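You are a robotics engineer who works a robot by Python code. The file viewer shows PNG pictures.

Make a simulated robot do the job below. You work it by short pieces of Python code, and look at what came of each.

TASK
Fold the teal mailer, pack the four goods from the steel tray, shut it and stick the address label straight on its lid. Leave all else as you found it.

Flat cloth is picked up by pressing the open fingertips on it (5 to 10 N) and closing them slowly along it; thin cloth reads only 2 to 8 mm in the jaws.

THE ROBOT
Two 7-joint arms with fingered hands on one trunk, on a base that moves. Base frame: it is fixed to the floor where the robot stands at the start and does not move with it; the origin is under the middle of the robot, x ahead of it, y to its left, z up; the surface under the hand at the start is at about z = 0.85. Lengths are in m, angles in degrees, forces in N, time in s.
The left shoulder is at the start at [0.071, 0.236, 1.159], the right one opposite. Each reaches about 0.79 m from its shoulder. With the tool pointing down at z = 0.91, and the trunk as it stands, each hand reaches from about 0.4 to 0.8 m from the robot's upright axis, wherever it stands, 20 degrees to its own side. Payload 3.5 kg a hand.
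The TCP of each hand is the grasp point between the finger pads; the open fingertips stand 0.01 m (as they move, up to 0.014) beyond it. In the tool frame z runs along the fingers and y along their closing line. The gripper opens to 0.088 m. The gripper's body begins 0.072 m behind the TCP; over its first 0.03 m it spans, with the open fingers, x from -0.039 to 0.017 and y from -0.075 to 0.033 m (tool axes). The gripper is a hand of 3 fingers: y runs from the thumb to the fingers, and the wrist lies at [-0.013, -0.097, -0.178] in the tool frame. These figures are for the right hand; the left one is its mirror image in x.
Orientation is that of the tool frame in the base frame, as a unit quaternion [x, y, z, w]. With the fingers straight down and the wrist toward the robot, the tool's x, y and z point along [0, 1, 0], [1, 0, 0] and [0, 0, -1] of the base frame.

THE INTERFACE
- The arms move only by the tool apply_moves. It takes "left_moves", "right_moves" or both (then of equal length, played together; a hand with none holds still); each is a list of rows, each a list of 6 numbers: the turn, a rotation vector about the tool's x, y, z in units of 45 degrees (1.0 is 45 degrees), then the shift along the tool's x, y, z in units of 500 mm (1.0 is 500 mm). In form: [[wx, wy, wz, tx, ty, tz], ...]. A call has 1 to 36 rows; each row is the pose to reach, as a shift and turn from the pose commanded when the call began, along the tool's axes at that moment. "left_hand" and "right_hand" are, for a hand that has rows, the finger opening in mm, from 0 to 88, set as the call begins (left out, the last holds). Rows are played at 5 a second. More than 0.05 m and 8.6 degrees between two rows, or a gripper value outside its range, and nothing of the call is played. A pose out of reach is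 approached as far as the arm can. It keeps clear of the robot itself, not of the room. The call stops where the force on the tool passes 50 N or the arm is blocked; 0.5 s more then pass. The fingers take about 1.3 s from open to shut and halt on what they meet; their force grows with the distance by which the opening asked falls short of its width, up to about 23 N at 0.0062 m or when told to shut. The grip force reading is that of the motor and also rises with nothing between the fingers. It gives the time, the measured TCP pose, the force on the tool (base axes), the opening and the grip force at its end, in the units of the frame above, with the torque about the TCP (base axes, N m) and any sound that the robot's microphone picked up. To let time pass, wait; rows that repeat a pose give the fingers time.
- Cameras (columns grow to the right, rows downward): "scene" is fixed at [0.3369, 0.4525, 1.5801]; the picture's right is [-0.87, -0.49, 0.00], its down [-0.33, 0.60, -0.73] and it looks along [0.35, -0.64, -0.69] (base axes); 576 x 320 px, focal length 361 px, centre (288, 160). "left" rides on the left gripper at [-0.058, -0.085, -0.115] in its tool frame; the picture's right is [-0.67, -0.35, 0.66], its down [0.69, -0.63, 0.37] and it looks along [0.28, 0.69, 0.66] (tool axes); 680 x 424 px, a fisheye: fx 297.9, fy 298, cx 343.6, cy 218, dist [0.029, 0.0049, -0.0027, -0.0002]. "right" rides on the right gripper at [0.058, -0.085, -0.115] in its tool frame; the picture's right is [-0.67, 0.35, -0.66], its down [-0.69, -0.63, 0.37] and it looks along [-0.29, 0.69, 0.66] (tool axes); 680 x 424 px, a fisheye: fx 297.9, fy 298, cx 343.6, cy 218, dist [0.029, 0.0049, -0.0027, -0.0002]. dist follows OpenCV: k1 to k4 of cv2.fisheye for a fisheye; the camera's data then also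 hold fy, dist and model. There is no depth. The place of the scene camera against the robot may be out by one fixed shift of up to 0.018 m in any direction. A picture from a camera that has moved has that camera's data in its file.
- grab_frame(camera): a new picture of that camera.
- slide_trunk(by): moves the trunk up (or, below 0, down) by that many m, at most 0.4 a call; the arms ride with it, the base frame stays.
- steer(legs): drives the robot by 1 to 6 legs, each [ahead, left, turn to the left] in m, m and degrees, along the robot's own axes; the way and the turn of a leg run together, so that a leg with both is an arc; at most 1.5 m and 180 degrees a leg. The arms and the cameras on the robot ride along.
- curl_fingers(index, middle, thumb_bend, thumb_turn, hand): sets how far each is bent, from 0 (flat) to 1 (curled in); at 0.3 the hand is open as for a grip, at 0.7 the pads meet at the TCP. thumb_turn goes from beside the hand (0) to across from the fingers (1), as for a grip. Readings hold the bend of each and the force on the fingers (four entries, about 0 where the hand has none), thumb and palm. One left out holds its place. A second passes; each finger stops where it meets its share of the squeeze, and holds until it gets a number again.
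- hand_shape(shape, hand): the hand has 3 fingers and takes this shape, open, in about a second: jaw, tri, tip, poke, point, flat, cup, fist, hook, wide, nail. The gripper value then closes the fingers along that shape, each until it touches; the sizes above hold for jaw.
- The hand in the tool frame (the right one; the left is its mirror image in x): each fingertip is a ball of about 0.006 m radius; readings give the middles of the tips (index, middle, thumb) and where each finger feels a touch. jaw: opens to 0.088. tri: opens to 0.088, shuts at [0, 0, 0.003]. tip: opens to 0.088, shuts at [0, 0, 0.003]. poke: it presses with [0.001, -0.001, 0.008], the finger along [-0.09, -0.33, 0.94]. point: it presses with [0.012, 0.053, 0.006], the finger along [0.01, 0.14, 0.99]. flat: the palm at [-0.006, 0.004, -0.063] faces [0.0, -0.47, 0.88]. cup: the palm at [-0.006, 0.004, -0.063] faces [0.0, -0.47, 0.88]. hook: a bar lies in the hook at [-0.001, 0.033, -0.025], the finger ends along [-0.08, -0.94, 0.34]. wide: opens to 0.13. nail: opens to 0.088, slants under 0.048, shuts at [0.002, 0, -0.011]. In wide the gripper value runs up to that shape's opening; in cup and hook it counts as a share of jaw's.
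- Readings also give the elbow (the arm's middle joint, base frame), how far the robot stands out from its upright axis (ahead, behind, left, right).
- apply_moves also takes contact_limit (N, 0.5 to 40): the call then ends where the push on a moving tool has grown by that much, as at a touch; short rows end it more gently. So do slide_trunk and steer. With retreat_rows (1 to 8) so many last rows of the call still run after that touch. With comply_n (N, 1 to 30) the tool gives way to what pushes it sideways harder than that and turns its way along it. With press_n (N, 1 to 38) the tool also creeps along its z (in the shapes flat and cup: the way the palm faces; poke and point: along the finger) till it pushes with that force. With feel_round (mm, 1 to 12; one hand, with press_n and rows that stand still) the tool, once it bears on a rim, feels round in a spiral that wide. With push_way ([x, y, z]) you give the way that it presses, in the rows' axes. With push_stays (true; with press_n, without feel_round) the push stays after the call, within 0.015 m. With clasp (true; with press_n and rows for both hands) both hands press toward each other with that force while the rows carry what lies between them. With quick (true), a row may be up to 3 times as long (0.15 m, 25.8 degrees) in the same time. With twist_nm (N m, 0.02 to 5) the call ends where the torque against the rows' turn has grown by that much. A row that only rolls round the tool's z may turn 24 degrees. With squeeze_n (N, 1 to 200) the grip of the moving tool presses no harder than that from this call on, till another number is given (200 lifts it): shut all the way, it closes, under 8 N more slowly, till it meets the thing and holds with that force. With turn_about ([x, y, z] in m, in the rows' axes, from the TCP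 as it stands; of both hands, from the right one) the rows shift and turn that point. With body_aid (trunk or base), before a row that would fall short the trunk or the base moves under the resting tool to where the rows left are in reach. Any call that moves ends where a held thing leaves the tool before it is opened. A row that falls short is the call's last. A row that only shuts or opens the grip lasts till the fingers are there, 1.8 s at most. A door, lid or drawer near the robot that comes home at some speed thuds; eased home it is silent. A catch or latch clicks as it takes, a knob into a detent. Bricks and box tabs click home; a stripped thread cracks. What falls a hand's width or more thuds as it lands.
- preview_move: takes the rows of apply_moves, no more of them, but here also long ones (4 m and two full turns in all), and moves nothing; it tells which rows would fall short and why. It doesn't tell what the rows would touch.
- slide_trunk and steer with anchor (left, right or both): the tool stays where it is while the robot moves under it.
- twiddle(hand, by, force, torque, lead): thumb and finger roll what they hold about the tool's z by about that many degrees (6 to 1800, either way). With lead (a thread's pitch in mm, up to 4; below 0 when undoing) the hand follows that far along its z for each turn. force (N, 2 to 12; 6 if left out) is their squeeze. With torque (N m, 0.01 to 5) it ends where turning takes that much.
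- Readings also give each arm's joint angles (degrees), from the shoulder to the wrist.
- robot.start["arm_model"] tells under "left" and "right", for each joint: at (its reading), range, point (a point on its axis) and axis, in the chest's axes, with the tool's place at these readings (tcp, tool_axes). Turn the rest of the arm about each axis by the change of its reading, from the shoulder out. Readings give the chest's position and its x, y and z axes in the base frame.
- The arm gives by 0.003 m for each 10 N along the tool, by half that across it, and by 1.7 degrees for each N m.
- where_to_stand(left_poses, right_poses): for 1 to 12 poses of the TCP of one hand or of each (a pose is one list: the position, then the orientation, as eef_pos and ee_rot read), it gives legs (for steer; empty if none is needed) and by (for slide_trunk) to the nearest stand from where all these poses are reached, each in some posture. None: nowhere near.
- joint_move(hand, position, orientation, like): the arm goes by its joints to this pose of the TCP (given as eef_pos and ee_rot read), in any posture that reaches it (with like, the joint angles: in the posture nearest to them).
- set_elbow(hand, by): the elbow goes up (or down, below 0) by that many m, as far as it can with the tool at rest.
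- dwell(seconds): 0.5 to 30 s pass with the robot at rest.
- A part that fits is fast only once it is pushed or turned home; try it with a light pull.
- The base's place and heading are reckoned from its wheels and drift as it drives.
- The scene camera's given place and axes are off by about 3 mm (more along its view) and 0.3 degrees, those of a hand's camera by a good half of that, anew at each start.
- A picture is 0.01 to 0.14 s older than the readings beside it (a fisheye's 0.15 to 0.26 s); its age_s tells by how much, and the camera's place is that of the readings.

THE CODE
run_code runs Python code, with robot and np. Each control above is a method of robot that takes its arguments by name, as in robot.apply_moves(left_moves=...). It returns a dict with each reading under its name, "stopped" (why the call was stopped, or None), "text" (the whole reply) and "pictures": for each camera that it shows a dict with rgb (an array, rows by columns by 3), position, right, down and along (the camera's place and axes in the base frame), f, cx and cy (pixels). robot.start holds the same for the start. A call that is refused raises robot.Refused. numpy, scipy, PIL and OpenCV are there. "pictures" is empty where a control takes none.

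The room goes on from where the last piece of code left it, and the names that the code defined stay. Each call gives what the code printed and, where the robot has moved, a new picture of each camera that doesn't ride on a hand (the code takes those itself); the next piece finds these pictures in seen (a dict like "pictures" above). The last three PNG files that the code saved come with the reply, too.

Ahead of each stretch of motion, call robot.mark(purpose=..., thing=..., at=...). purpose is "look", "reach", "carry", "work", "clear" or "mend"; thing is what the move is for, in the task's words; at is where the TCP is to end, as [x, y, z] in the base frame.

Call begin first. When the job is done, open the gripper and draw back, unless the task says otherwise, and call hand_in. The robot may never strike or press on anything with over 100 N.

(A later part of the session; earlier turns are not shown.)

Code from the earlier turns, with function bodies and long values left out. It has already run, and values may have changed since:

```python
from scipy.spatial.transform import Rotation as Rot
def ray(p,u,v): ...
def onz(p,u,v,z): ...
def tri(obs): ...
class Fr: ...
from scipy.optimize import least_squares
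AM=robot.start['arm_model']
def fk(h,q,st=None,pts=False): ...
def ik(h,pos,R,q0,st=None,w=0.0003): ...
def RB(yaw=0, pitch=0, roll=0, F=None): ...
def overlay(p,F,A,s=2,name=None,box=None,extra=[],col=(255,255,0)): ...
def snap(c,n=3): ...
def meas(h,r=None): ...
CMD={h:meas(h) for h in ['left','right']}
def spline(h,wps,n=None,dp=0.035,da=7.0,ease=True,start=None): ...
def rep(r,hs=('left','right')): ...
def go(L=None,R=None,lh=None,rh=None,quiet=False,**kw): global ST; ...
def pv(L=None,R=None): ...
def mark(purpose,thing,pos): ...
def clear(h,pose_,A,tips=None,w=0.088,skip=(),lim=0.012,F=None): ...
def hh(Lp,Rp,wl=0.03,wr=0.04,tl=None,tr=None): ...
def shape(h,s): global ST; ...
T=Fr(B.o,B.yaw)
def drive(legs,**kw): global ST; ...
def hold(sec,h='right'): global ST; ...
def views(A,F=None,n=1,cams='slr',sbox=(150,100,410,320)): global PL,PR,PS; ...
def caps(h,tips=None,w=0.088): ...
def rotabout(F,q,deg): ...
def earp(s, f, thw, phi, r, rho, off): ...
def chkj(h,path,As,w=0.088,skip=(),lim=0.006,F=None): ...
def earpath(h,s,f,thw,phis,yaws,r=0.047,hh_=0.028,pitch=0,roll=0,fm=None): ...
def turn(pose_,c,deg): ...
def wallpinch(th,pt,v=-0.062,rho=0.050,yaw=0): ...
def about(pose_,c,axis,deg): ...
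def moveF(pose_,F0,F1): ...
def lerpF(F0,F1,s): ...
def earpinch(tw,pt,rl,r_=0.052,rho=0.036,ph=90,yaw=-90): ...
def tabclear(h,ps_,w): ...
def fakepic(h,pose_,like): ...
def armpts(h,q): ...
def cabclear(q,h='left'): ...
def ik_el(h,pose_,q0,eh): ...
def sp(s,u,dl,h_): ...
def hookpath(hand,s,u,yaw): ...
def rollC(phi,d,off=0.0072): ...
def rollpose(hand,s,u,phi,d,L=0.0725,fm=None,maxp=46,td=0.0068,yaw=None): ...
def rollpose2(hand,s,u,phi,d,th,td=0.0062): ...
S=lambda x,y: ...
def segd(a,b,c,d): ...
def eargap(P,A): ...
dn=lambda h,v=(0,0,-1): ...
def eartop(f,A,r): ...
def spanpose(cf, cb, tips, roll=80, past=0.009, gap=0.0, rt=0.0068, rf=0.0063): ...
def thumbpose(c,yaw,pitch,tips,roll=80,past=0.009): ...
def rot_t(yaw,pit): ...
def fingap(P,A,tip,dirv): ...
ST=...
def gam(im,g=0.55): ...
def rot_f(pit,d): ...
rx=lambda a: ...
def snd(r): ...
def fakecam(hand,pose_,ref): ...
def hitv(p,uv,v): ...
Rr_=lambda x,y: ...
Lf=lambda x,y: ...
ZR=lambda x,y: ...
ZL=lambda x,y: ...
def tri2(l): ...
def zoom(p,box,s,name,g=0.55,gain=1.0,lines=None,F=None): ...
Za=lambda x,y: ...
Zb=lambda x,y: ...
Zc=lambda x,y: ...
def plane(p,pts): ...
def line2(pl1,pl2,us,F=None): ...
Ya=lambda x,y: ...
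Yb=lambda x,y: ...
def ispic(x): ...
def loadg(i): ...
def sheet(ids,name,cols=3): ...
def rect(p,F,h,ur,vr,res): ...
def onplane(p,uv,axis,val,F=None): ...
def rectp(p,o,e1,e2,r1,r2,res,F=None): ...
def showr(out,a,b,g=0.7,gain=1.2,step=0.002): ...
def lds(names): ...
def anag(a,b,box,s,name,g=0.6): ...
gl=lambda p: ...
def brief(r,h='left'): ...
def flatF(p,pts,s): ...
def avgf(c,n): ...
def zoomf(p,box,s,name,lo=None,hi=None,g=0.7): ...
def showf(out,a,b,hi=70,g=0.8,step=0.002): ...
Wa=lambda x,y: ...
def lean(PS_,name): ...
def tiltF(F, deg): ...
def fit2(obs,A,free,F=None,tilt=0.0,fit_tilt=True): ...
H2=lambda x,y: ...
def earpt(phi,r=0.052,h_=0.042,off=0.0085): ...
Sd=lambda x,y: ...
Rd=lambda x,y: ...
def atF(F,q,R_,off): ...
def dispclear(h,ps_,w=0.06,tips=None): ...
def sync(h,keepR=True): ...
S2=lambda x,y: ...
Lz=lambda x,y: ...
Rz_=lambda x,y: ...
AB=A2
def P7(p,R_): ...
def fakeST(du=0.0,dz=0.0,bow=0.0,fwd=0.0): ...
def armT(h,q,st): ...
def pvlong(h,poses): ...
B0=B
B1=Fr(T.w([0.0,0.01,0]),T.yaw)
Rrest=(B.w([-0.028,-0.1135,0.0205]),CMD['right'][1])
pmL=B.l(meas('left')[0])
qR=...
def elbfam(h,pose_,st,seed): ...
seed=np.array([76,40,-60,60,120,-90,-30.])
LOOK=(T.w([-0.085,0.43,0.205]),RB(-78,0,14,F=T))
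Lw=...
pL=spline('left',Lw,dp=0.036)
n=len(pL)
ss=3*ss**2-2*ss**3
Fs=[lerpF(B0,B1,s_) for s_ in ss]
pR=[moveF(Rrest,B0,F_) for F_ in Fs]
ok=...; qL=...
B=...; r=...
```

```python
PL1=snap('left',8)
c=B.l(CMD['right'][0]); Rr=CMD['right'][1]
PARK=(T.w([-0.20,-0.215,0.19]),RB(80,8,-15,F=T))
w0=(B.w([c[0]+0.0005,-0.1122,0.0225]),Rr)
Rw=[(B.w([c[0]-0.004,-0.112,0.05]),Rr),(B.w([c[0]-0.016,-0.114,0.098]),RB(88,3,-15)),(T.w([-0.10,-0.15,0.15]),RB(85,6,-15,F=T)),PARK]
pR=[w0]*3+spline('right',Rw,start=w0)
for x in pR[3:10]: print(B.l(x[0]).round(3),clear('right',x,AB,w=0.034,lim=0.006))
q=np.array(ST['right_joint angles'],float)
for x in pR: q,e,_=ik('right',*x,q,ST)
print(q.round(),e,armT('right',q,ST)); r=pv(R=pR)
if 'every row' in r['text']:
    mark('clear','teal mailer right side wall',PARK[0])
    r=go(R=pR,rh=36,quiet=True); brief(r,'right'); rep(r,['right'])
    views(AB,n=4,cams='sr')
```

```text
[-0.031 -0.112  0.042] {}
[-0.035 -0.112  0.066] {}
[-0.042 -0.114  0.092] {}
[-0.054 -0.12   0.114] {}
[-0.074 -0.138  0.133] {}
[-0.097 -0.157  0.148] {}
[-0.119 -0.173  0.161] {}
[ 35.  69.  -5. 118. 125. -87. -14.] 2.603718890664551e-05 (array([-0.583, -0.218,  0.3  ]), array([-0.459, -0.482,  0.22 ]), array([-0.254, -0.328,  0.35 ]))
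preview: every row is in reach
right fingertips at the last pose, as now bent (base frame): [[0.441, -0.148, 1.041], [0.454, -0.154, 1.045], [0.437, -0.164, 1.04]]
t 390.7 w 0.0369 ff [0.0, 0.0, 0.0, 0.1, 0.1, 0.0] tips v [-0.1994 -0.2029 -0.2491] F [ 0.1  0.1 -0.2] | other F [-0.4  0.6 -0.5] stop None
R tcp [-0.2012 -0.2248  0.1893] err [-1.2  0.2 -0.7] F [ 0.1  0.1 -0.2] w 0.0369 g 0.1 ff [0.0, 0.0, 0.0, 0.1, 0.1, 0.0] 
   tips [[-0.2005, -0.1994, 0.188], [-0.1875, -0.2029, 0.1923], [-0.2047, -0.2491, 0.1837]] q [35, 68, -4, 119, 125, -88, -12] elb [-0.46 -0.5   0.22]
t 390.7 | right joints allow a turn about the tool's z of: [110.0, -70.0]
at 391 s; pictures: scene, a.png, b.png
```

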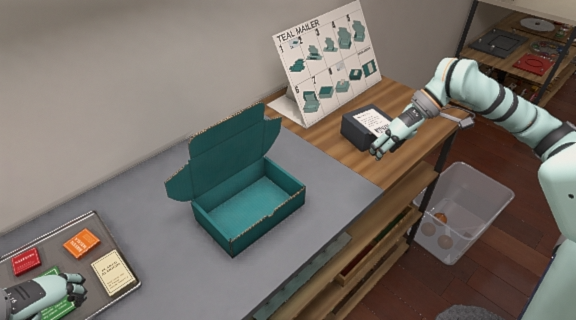

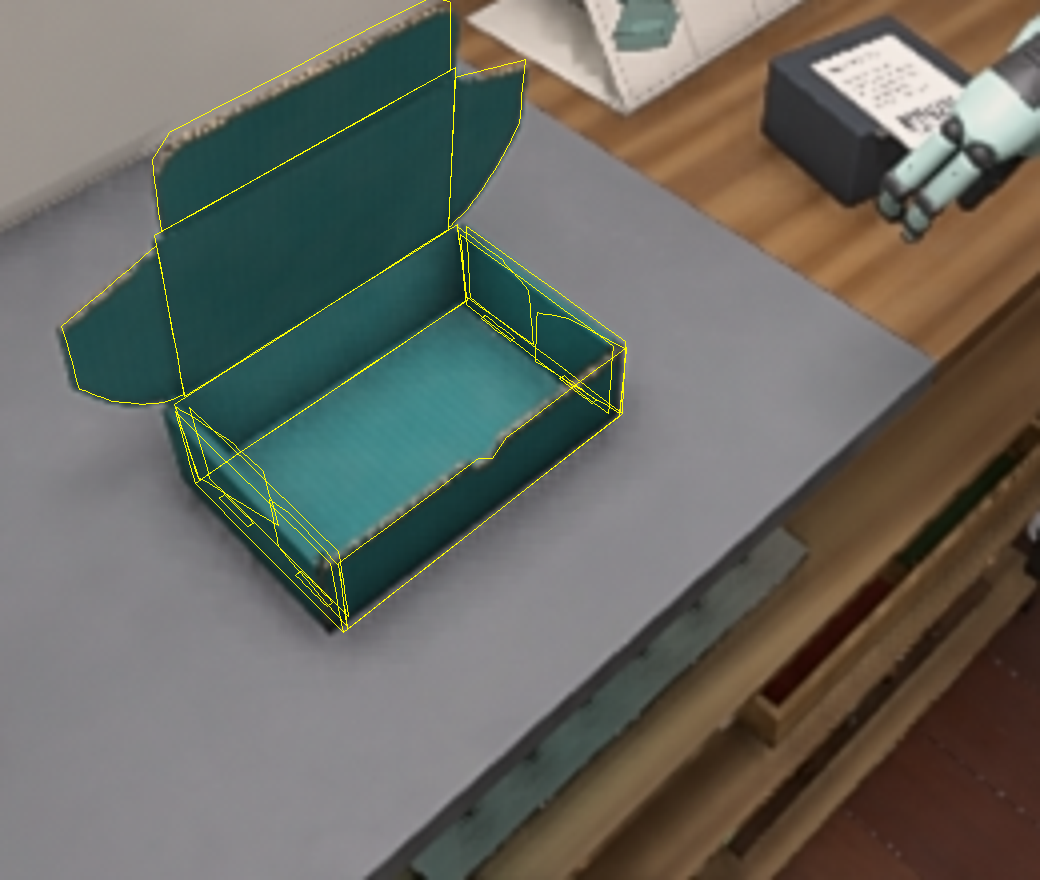

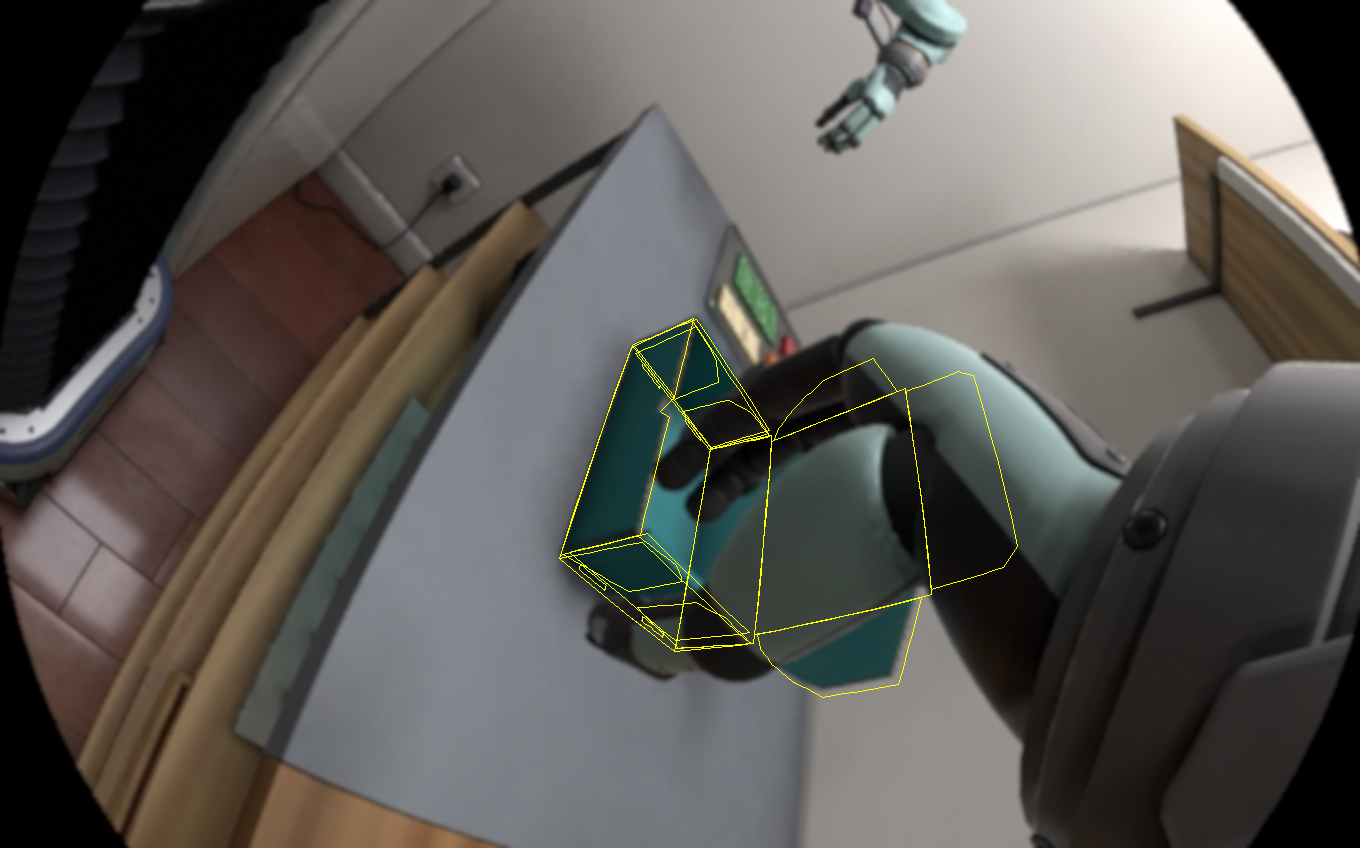

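```python
PS=snap('scene',10); PR=snap('right',6); PL1=snap('left',10)
zoom(PS,(155,90,325,270),7,'a.png',g=0.6,gain=1.1)
zoom(PL1,(300,230,480,424),7,'c.png',g=0.9)
zoom(PL1,(190,30,420,200),5.5,'b.png',g=0.6,gain=1.1)
```

```text
at 391 s; pictures: a.png, c.png, b.png
```

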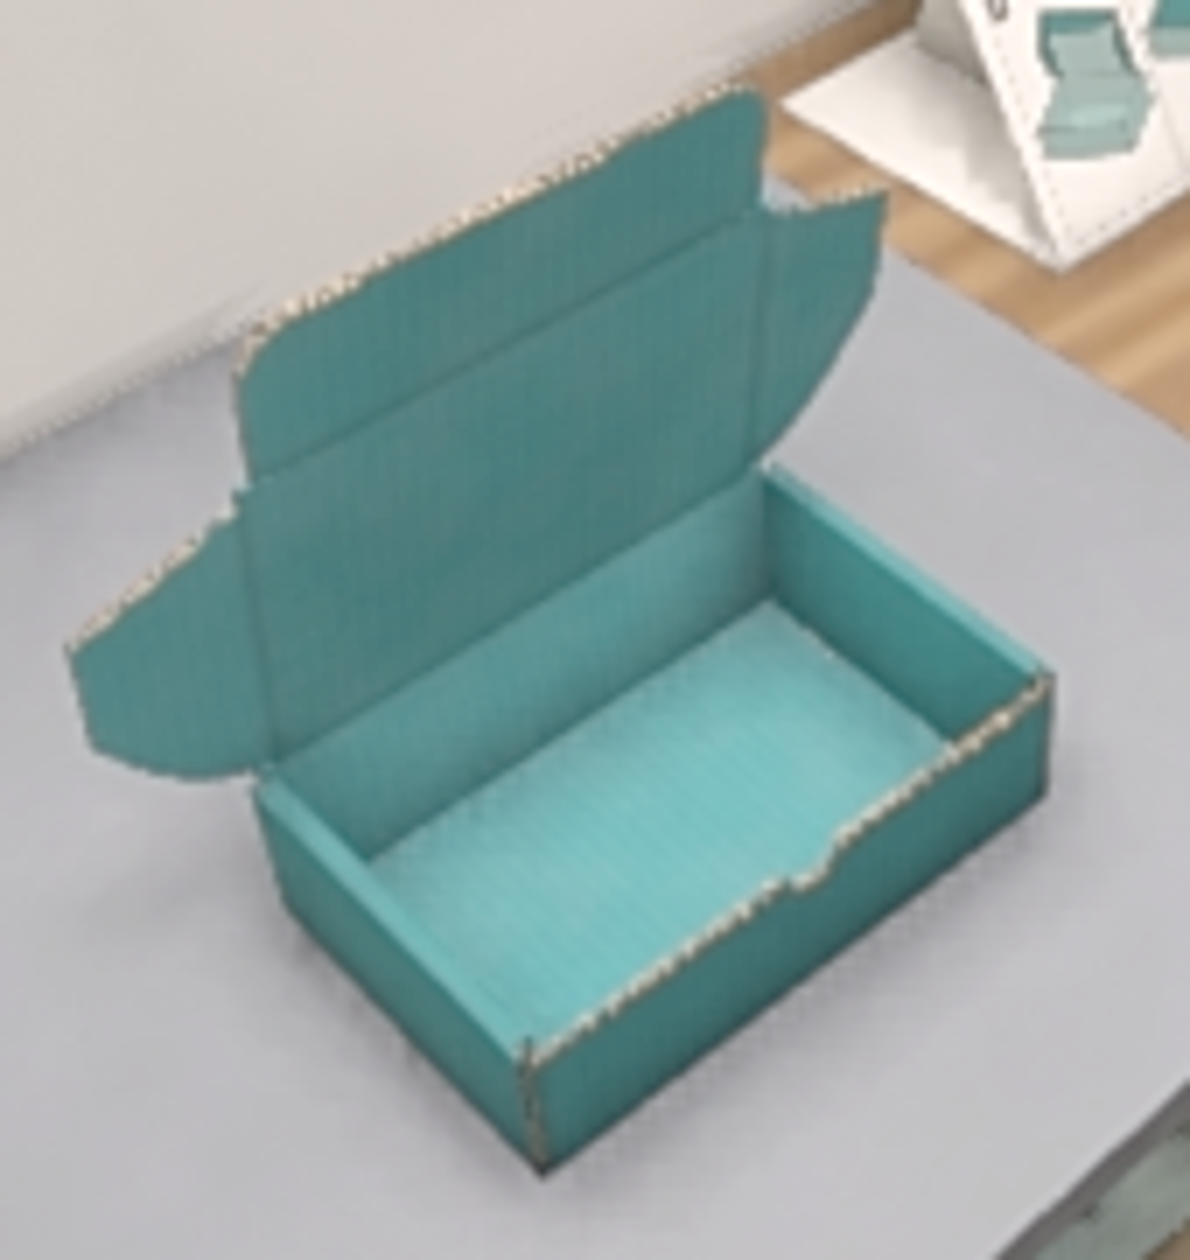

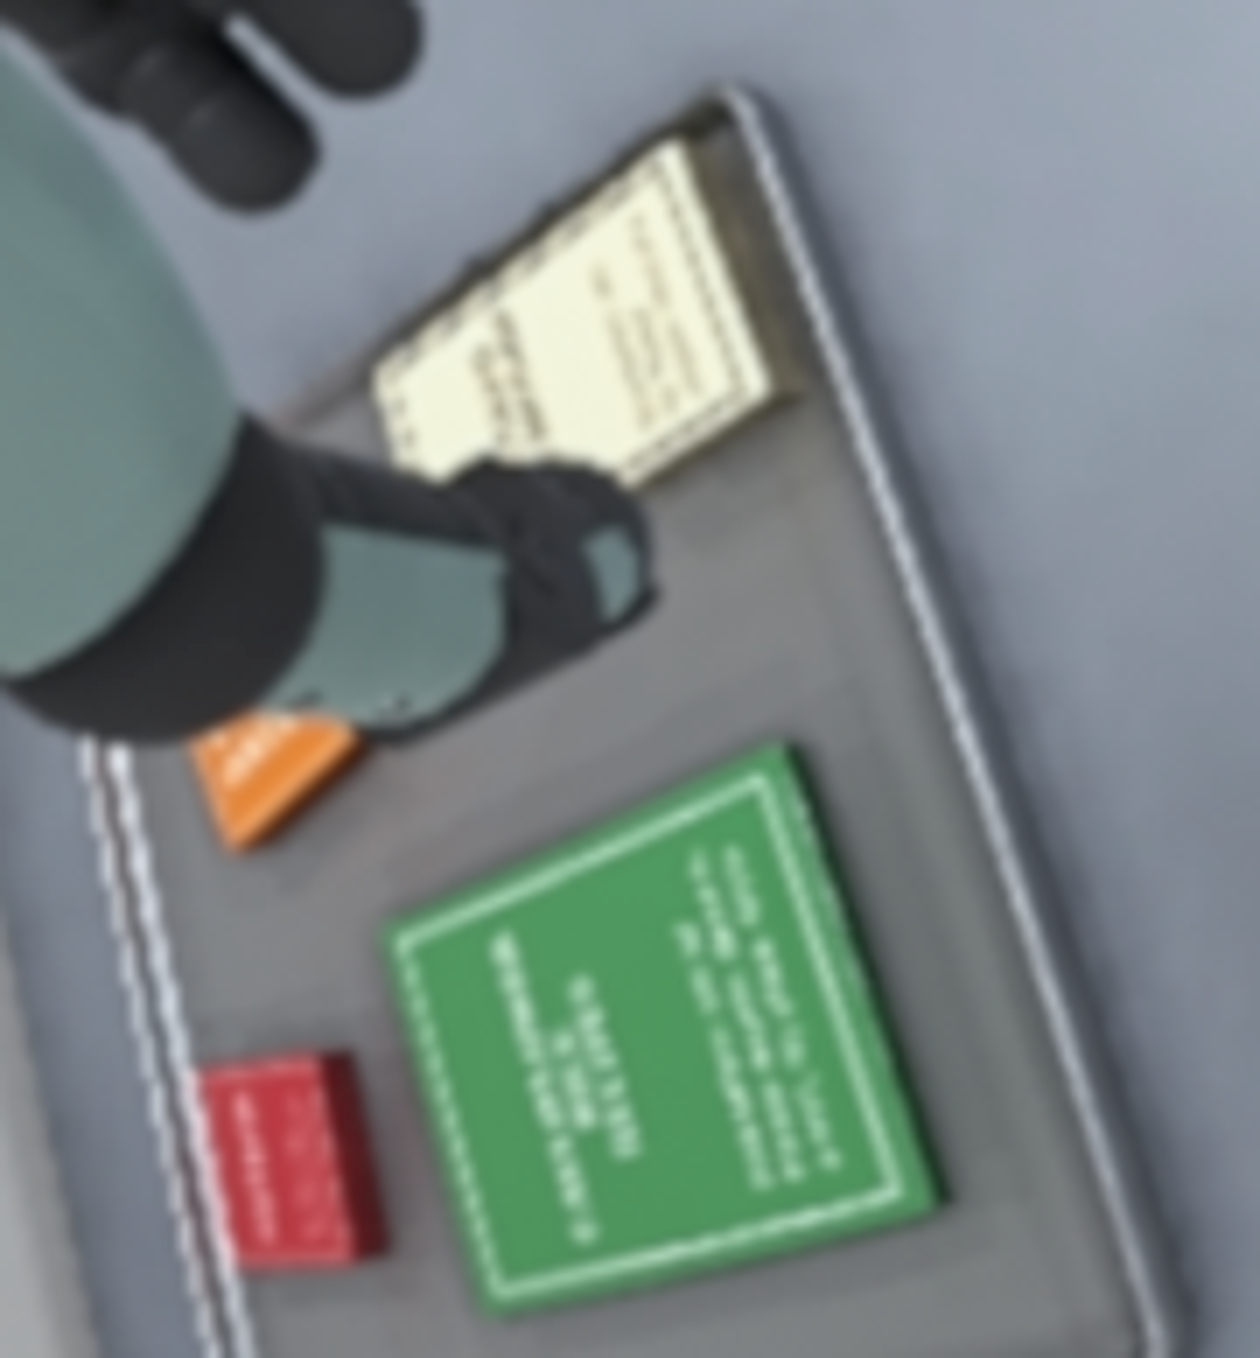

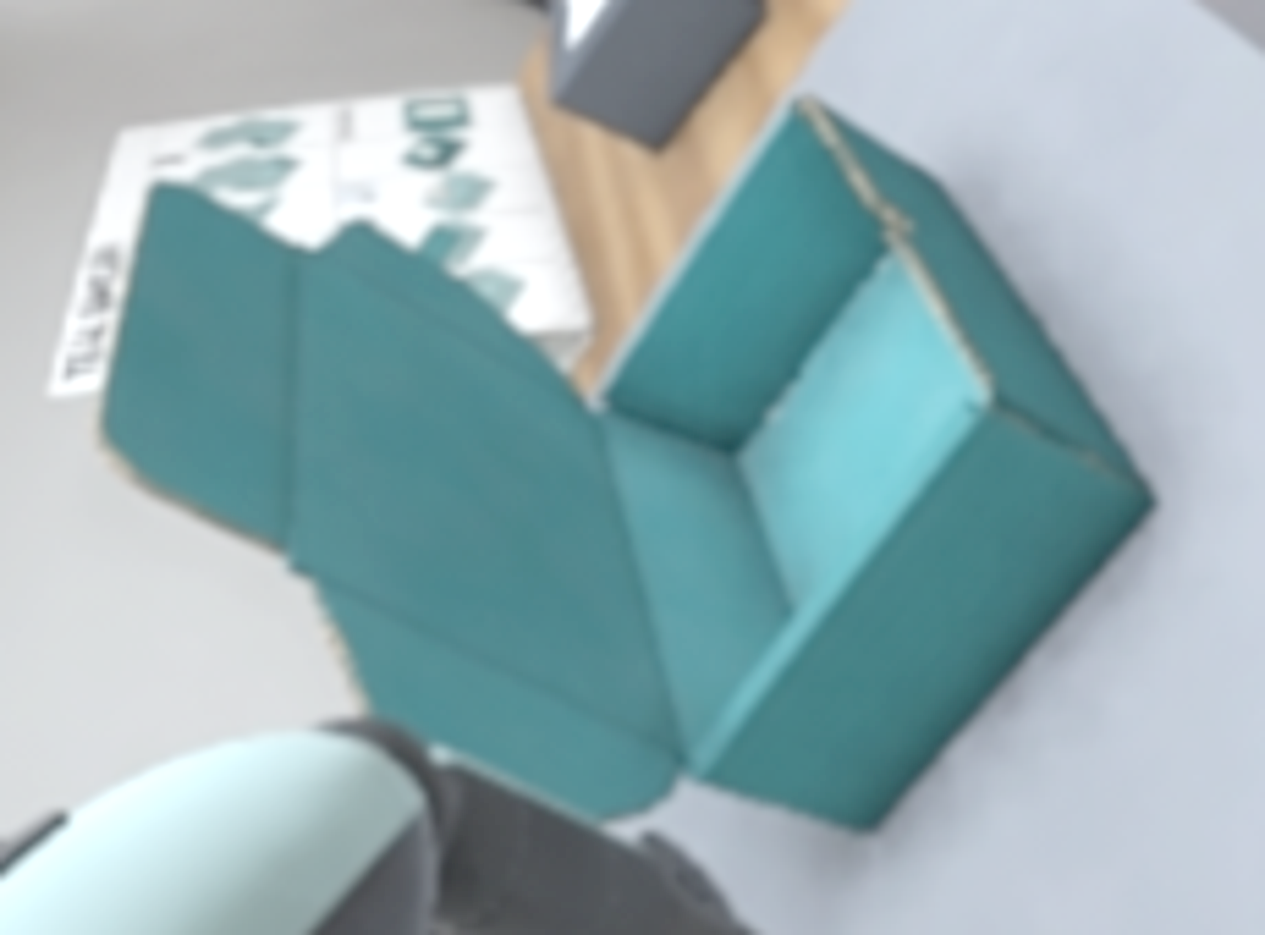

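```python
S3=lambda x,y:(155+x/7,90+y/7); Lb=lambda x,y:(190+x/5.5,30+y/5.5)
obs=[(PS,'base',3,*S3(545,1178)),(PS,'base',2,*S3(288,908)),(PS,'base',0,*S3(1046,797)),(PS,'front',1,*S3(1050,675)),(PS,'front',5,*S3(535,1062)),(PS,'flR',5,*S3(886,188)),(PS,'flL',5,*S3(66,648)),(PS,'lid',2,*S3(236,492)),(PS,'lid',1,*S3(765,203)),(PS,'lid',3,*S3(275,765)),(PS,'lid',0,*S3(752,465)),
(PL1,'base',3,*Lb(1156,500)),(PL1,'base',2,*Lb(875,830)),(PL1,'base',0,*Lb(938,182)),(PL1,'front',1,*Lb(803,97)),(PL1,'front',5,*Lb(990,392)),(PL1,'lid',2,*Lb(290,570)),(PL1,'lid',1,*Lb(305,250)),(PL1,'flR',5,*Lb(362,220)),(PL1,'lid',3,*Lb(683,757)),(PL1,'lid',0,*Lb(603,415))]
A2,F2,_=fit2(obs,AB,['front','back','lid','flL','flR'],fit_tilt=False); B=F2; AB=A2; print(T.l(B.o),B.yaw-T.yaw)
Sg=lambda x,y:(x/8-0.5,200+y/8-0.5); Lg=lambda x,y:(300+x/7-0.5,230+y/7-0.5)
for nm,a,b in [('g fr',(452,525),(382,925)),('g nr',(618,848),(785,742)),('g fl',(90,742),(487,1320)),('c nr',(1085,635),(680,138)),('c nl',(878,770),(772,392)),('c fr',(922,395),(370,375)),('r nl',(120,592),(355,1262)),('r nr',(322,500),(325,1052)),('o fl',(502,362),(235,852))]:
    X,e=tri([(PS,*Sg(*a)),(PL1,*Lg(*b))]); print(nm,T.l(X).round(4),np.round(e,4))
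print(T.l(PL1['position']))
def vdrop(p,top,bot,h):
    a=onz(p,*top,T.o[2]+h); d=ray(p,*bot); c=p['position']
    t=((a-c)[:2]@d[:2])/(d[:2]@d[:2]); return h-(c[2]+t*d[2]-T.o[2])
print('thick L: green',vdrop(PL1,Lg(935,1207),Lg(950,1200),0.007),'cream',vdrop(PL1,Lg(772,392),Lg(802,398),0.017),'red',vdrop(PL1,Lg(355,1262),Lg(386,1255),0.015))
print('thick S: green',vdrop(PS,Sg(618,848),Sg(622,858),0.007),'red',vdrop(PS,Sg(120,592),Sg(138,612),0.015),'orange',vdrop(PS,Sg(622,465),Sg(632,484),0.015))
```

```text
{'front': 86.9, 'back': 88.1, 'lid': 10.6, 'flL': -2.5, 'flR': -0.9, 'du': 1.9, 'dv': 3.6, 'dyaw': -0.7, 'tilt': 0.0} res [1. 0. 3. 2. 0. 1. 1. 3. 2. 1. 2. 1. 0. 0. 1. 1. 2. 0. 3. 1. 1. 5. 1. 2.
 1. 3. 1. 0. 1. 0. 1. 1. 3. 1. 5. 1. 5. 1. 0. 3. 3. 2. 0.]
[0.00189048 0.01358045 0.        ] -0.6989089931167669
g fr [0.1769 0.422  0.0143] [0.0027 0.0027]
g nr [0.0492 0.4258 0.02  ] [0.0021 0.0021]
g fl [0.1792 0.5117 0.0134] [0.0024 0.0024]
c nr [0.0217 0.3152 0.0202] [0.0013 0.0013]
c nl [0.0204 0.3706 0.025 ] [0.0015 0.0015]
c fr [0.121  0.3126 0.0215] [0.0014 0.0014]
r nl [0.2211 0.4928 0.012 ] [0.0032 0.0032]
r nr [0.2101 0.4441 0.0136] [0.0035 0.0035]
o fl [0.2163 0.3921 0.0192] [0.0028 0.0028]
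[-0.18730698  0.4919566   0.3077    ]
thick L: green 0.004473912808375496 cream 0.008577730623281696 red 0.008742441528397635
thick S: green 0.004357664705717184 red 0.010123468752961981 orange 0.008956244067094263
at 391 s; pictures: none, as the robot has not moved
```

```python
print(T.l(np.array(ST['robot x, y, heading'][:2]+[0.85])))
mark('reach','green booklet in the steel tray',CMD['left'][0]+T.R@np.array([0.148,0,0]))
r=drive([[0.148,0,0]]); print(T.l(np.array(ST['robot x, y, heading'][:2]+[0.85]))); rep(r)
PL2=snap('left',10); PS=snap('scene',6); PR=snap('right',4)
overlay(PL2,B,AB,2,'c.png'); overlay(PR,B,AB,2,'b.png')
```

```text
[-0.64456589  0.01724138 -0.002     ]
[0.2186, 0.1433, -16.0] None
[-0.49801222  0.01232712 -0.002     ]
L tcp [0.0551 0.4147 0.208 ] err [-2.5 -2.2  3.2] F [-0.3 -0.4  0.4] w 0.0373 g 0.1 ff [0.1, 0.1, 0.0, 0.1, 0.1, 0.0] 
   tips [[0.0564, 0.3905, 0.2031], [0.07, 0.3931, 0.2066], [0.0497, 0.439, 0.2058]] q [72, 82, -50, 70, 150, -92, -50] elb [-0.29  0.49  0.34]
R tcp [-0.0524 -0.2291  0.1883] err [-1.3  0.2 -0.7] F [-0.3  0.3  0.3] w 0.0369 g 0.0 ff [0.1, 0.0, 0.0, 0.1, 0.1, 0.1] 
   tips [[-0.052, -0.2037, 0.187], [-0.039, -0.2069, 0.1913], [-0.0556, -0.2534, 0.1827]] q [35, 68, -4, 119, 125, -88, -12] elb [-0.31 -0.5   0.21]
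t 392.5 |
at 393 s; pictures: scene, c.png, b.png
```

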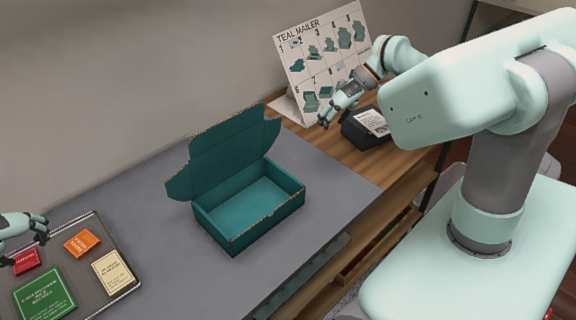

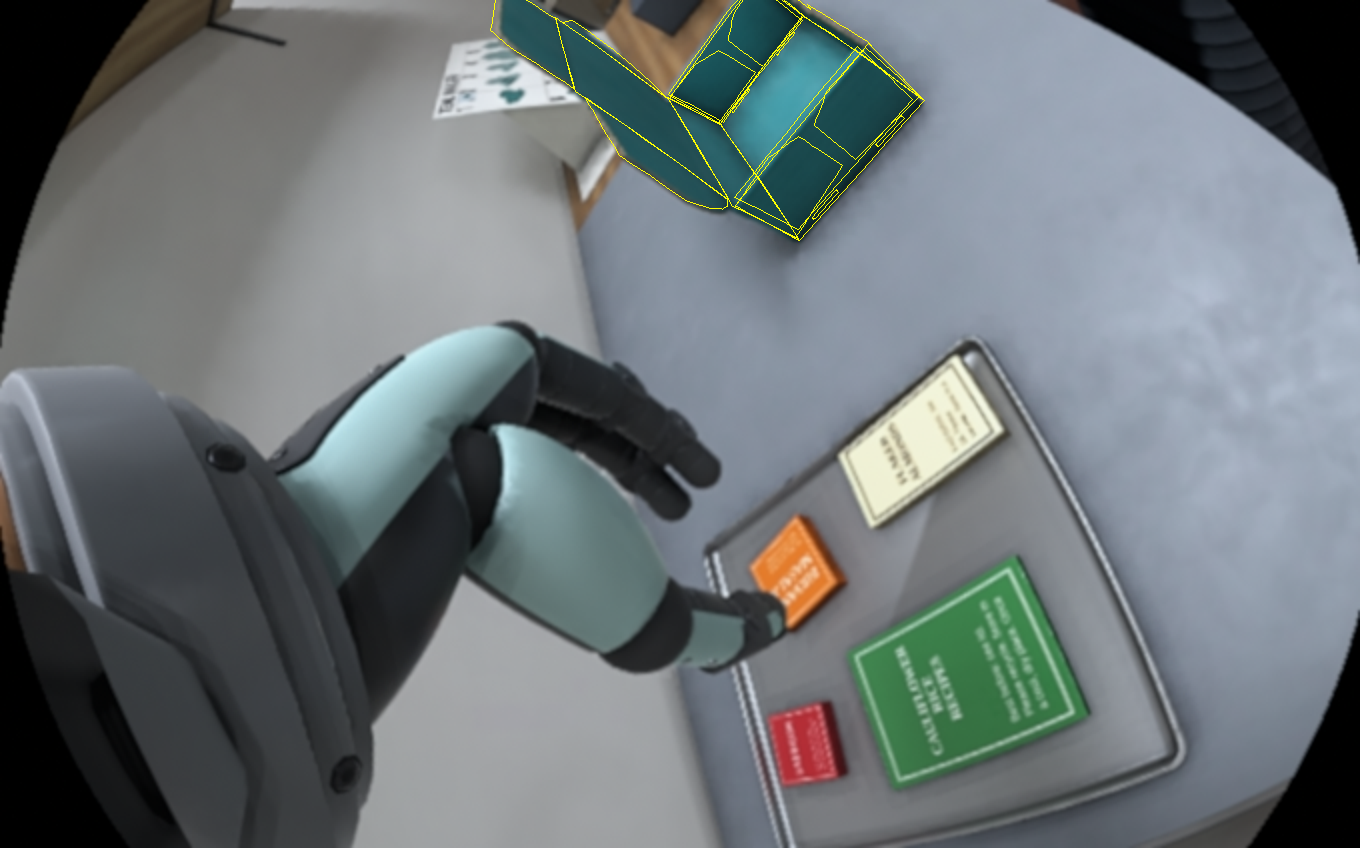

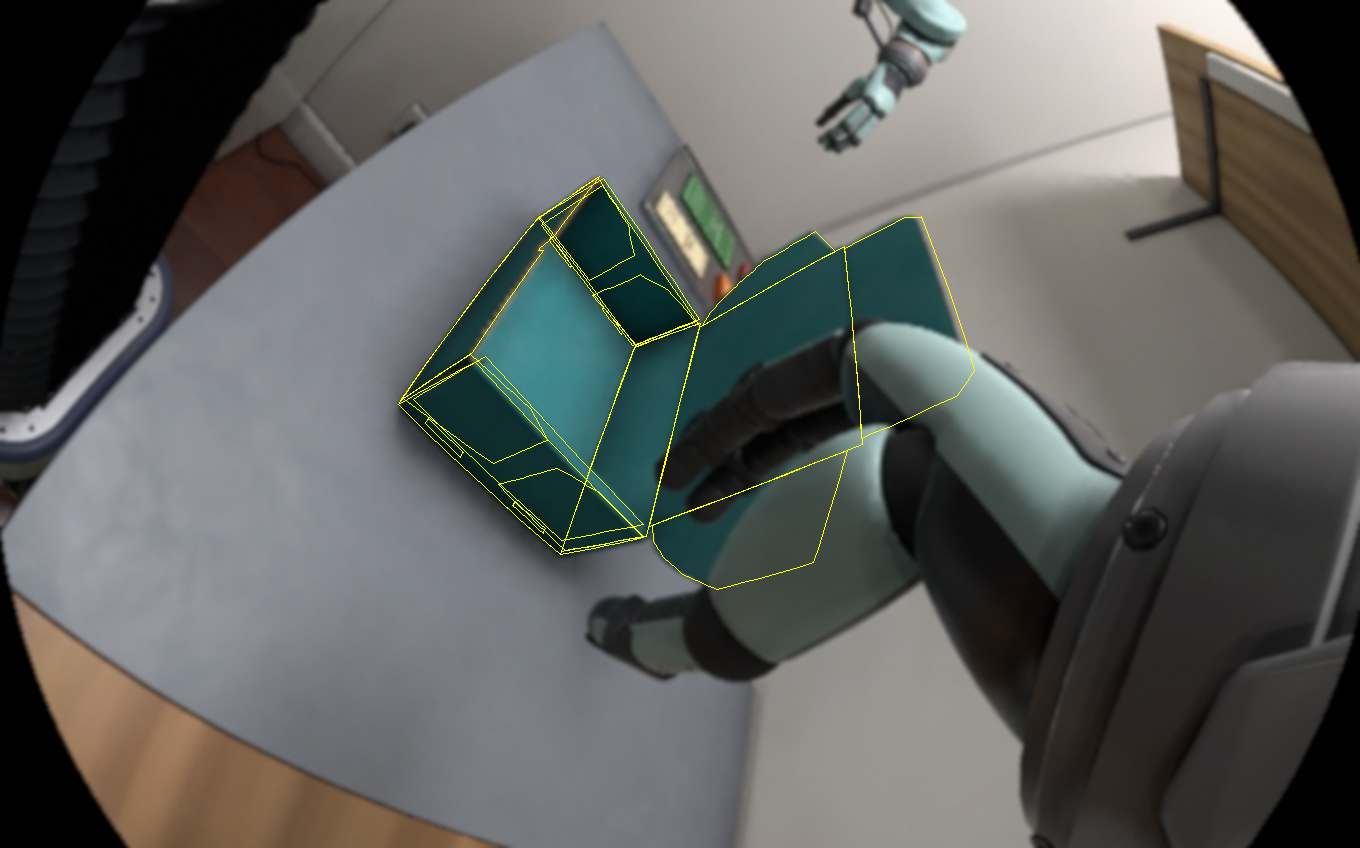

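```python
zoom(PL2,(345,160,605,424),5,'c.png',g=0.9)
for nm,P_ in (('a.png',PL2),('b.png',PL1)):
    showf(*rectp(P_,(0,0,0.008),(0,-1,0),(1,0,0),(-0.60,-0.27),(-0.03,0.31),0.0003,F=T),hi=230,g=0.9,step=0.02).save(nm)
print(T.l(PL2['position']),T.l(PR['position']))
```

```text
[-0.03970335  0.4930787   0.3072    ] [-0.15345918 -0.29709195  0.2731    ]
at 393 s; pictures: c.png, a.png, b.png
```

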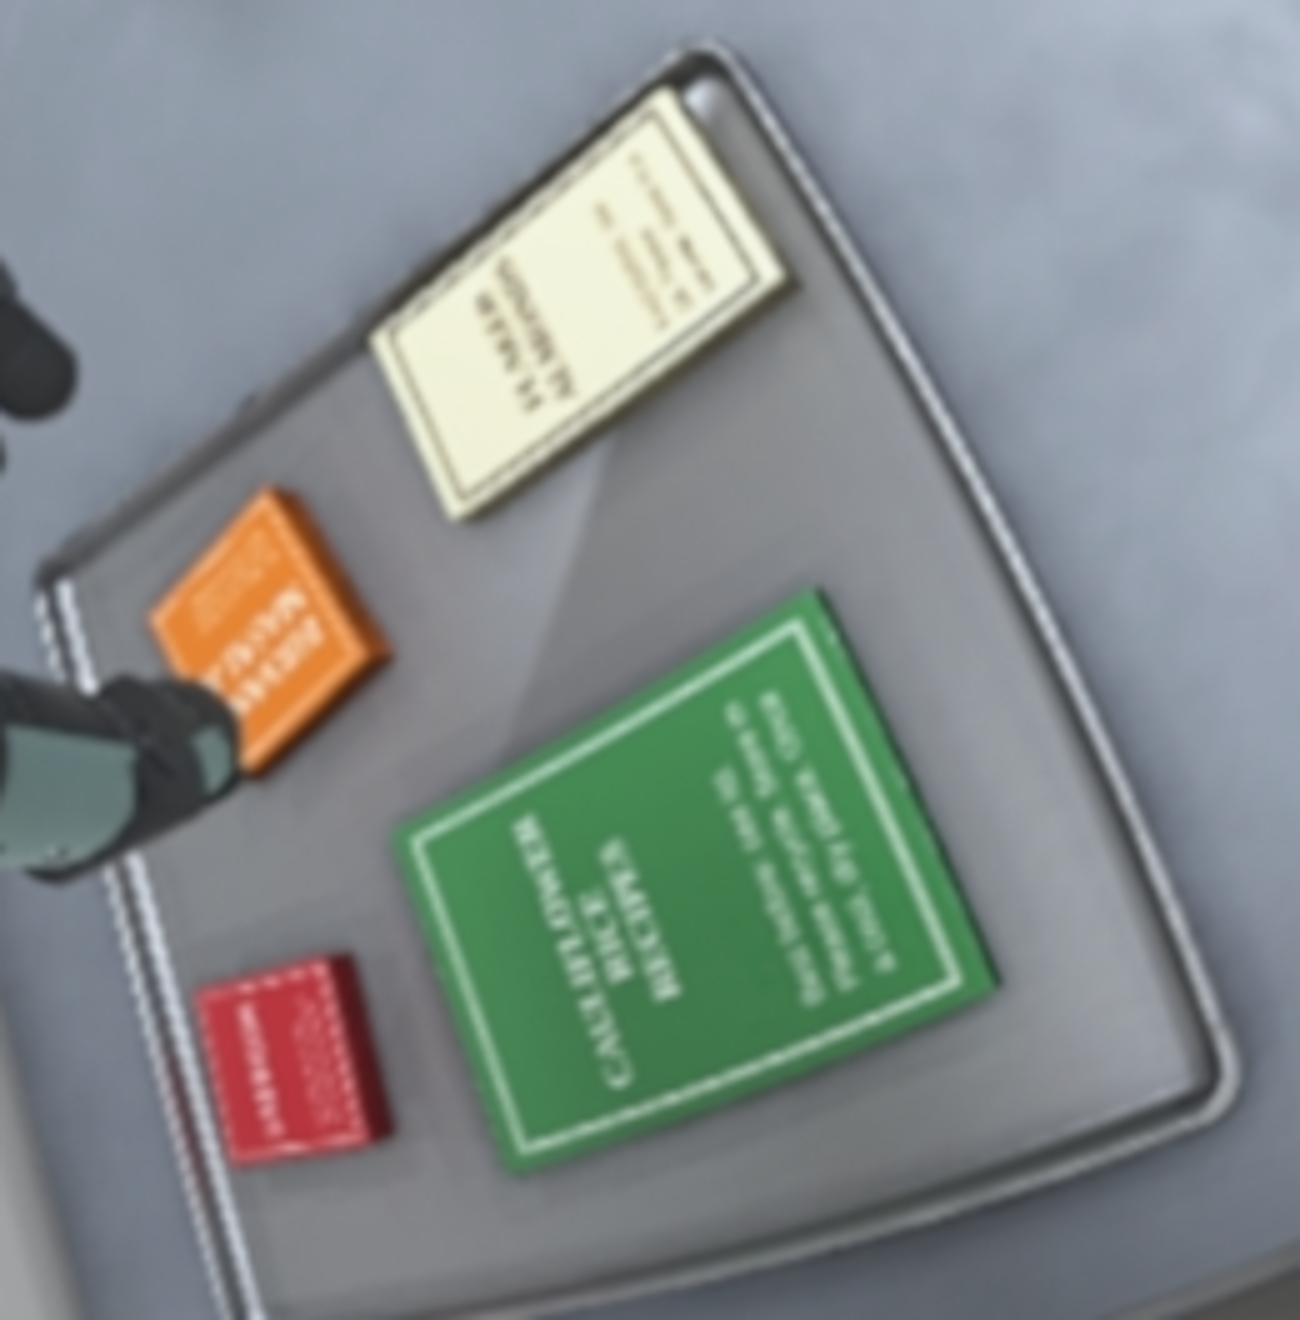

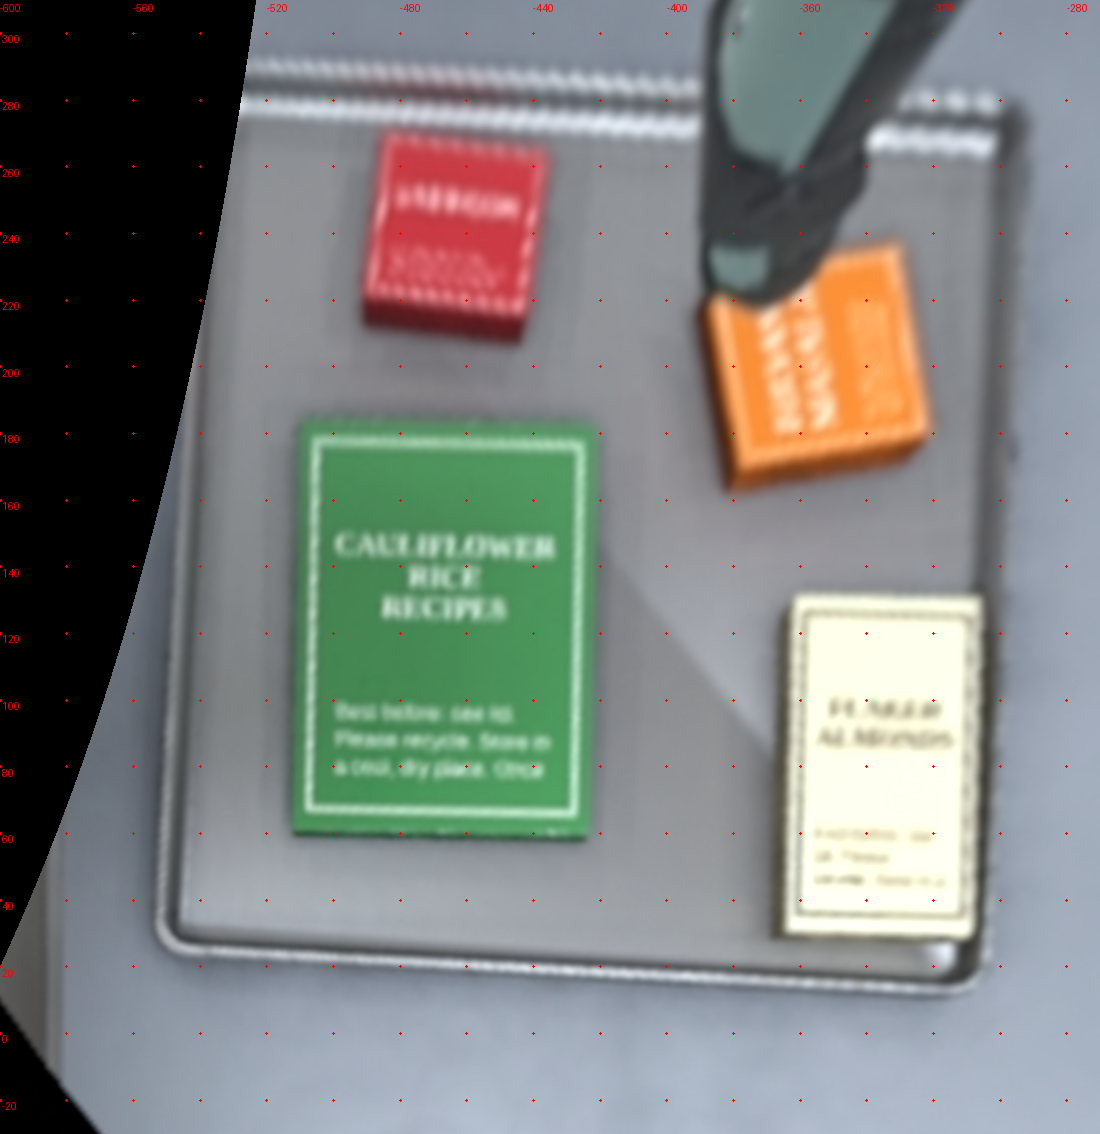

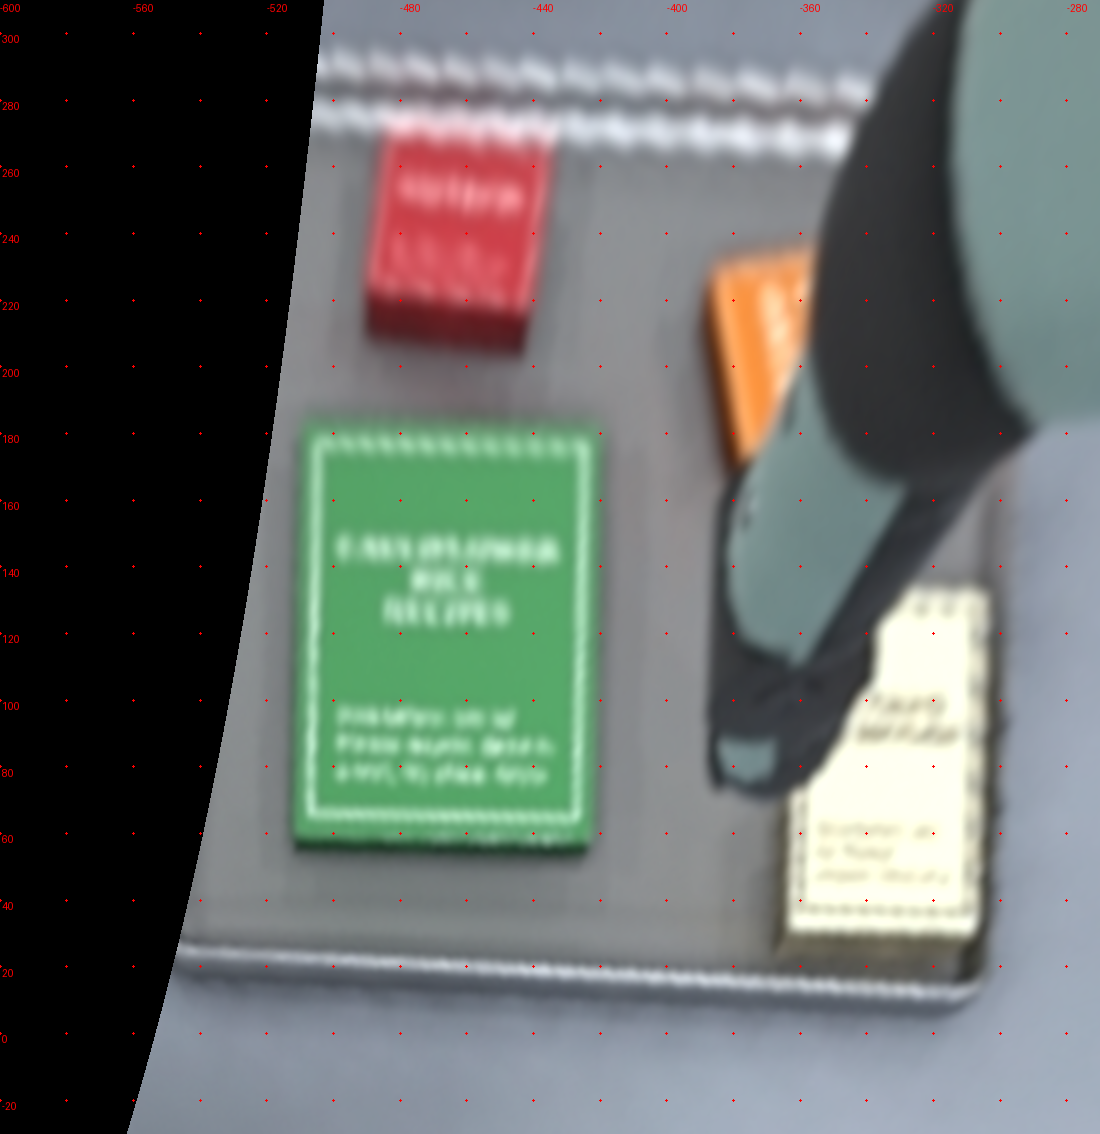

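```python
G={'green':(0.120,0.4665,-1.4),'cream':(0.079,0.3385,-1.3),'orange':(0.200,0.357,10.5),'red':(0.241,0.464,-6.5)}
print(armT('left',np.array(ST['left_joint angles']),ST),ST['chest position'],ST['chest axes'],ST['trunk travel left (down, up)'])
for rl in (0,8,14,20,26):
    print('green',rl,pvlong('left',[(T.w([0.118,0.4665,0.0]),RB(-91.4,0,rl,F=T))])[:300])
for nm in ('cream','orange','red'):
    u_,v_,y_=G[nm]
    for pt in (0,8,15): print(nm,pt,pvlong('left',[(T.w([0.06,0.40,0.12]),RB(-30,0,5,F=T)),(T.w([u_,v_,0.008]),RB(y_,pt,0,F=T))])[:300])
```

```text
(array([-0.428,  0.256,  0.307]), array([-0.275,  0.516,  0.335]), array([0.007, 0.516, 0.386])) [0.2332, 0.1446, 1.1534] [[0.9516, -0.2744, -0.1387], [0.277, 0.9609, -0.0003], [0.1334, -0.0382, 0.9903]] [-0.23, 0.225]
green 0 left hand would fall short: row 1 (row 1: the arm is stretched; short by 0.079 m and 7.0 degrees; the last pose is in reach with the trunk moved by -0.15 m; with body_aid the robot looks for a place from which the rows are in reach)
green 8 left hand would fall short: row 1 (row 1: the arm is stretched; short by 0.057 m and 4.0 degrees; the last pose is in reach with the trunk moved by -0.2 m; with body_aid the robot looks for a place from which the rows are in reach)
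green 14 left hand would fall short: row 1 (row 1: the arm is stretched; short by 0.037 m and 2.0 degrees; the last pose is in reach with the trunk moved by -0.15 m; with body_aid the robot looks for a place from which the rows are in reach)
green 20 left hand would fall short: row 1 (row 1: the arm is stretched; short by 0.016 m and 1.0 degrees; the last pose is in reach with the trunk moved by -0.1 m; with body_aid the robot looks for a place from which the rows are in reach)
green 26 every row is in reach
cream 0 every row is in reach
cream 8 every row is in reach
cream 15 every row is in reach
orange 0 every row is in reach
orange 8 every row is in reach
orange 15 every row is in reach
red 0 left hand would fall short: row 2 (row 2: the arm is stretched; short by 0.042 m and 4.0 degrees; the last pose is in reach with the trunk moved by -0.2 m; with body_aid the robot looks for a place from which the rows are in reach)
red 8 left hand would fall short: row 2 (row 2: the arm is stretched; short by 0.024 m and 3.0 degrees; the last pose is in reach with the trunk moved by -0.15 m; with body_aid the robot looks for a place from which the rows are in reach)
red 15 left hand would fall short: row 2 (row 2: the arm is stretched; short by 0.01 m and 1.0 degrees; the last pose is in reach with the trunk moved by -0.1 m; with body_aid the robot looks for a place from which the rows are in reach)
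at 393 s; pictures: scene
```

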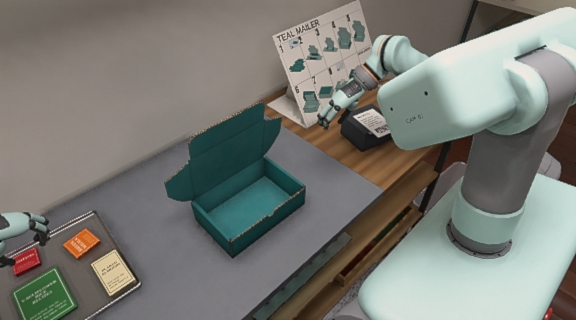

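```python
qR=np.array(ST['right_joint angles'],float)
for dz in (-0.09,-0.17):
    st=fakeST(0,dz,-dz*50,-dz*0.25); q,e,a_=ik('right',*CMD['right'],qR,st); print(dz,q.round(),round(e,1),round(a_,1),armT('right',q,st)[1])
    q,e,a_=ik('left',CMD['left'][0]+[0,0,dz],CMD['left'][1],np.array(ST['left_joint angles'],float),st); print('   L',q.round(),round(e,1),round(a_,1),armT('left',q,st)[1])
mark('reach','green booklet in the steel tray',CMD['left'][0]+[0,0,-0.09])
r=shape('left','wide')
def slide(by,**kw):
    global ST
    old=ST; r=robot.slide_trunk(by=by,**kw); ST=r
    for h in ('left','right'):
        p0_,R0_=meas(h,old); p1_,R1_=meas(h,r); dR=R1_@R0_.T
        print(h,'moved',((p1_-p0_)@T.R).round(3),np.degrees(Rot.from_matrix(dR).magnitude()).round(1),np.round(r[h+'_joint angles']),armT(h,np.array(r[h+'_joint angles']),r))
    C=np.array(r['chest axes']); print(r['stopped'],'chest',T.l(r['chest position']).round(3),'bow',np.degrees(np.arcsin(-C[0,2])).round(1),r['trunk travel left (down, up)']); return r
r=slide(-0.09,anchor='right')
```

```text
-0.09 [ 49.  78.  -1. 118. 138. -92.  -5.] 0.0 0.0 [-0.279 -0.492  0.189]
   L [ 72.  86. -48.  75. 151. -90. -51.] 0.0 0.0 [-0.269  0.524  0.244]
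-0.17 [ 68.  86.  -4. 113. 151. -99.   2.] 0.0 0.0 [-0.253 -0.488  0.162]
   L [ 71.  92. -45.  81. 153. -87. -51.] 0.0 0.0 [-0.27   0.533  0.17 ]
wide [[-0.0052, 0.0696, -0.011], [0.0089, 0.0675, -0.0092], [-0.0002, -0.0686, -0.0124]] [0.15, 0.18, 0.0, 1.0] 0.1277
left moved [ 0.001  0.    -0.09 ] 0.0 [ 59.  84. -22.  80. 145. -99. -40.] (array([-0.396,  0.258,  0.202]), array([-0.268,  0.532,  0.208]), array([0.005, 0.517, 0.299]))
right moved [-0.    -0.001  0.002] 0.0 [ 50.  81.   3. 121. 141. -92.  -3.] (array([-0.396, -0.218,  0.201]), array([-0.277, -0.495,  0.192]), array([-0.112, -0.325,  0.355]))
None chest [-0.45   0.018  0.206] bow 14.9 [-0.14, 0.315]
at 396 s; pictures: scene
```

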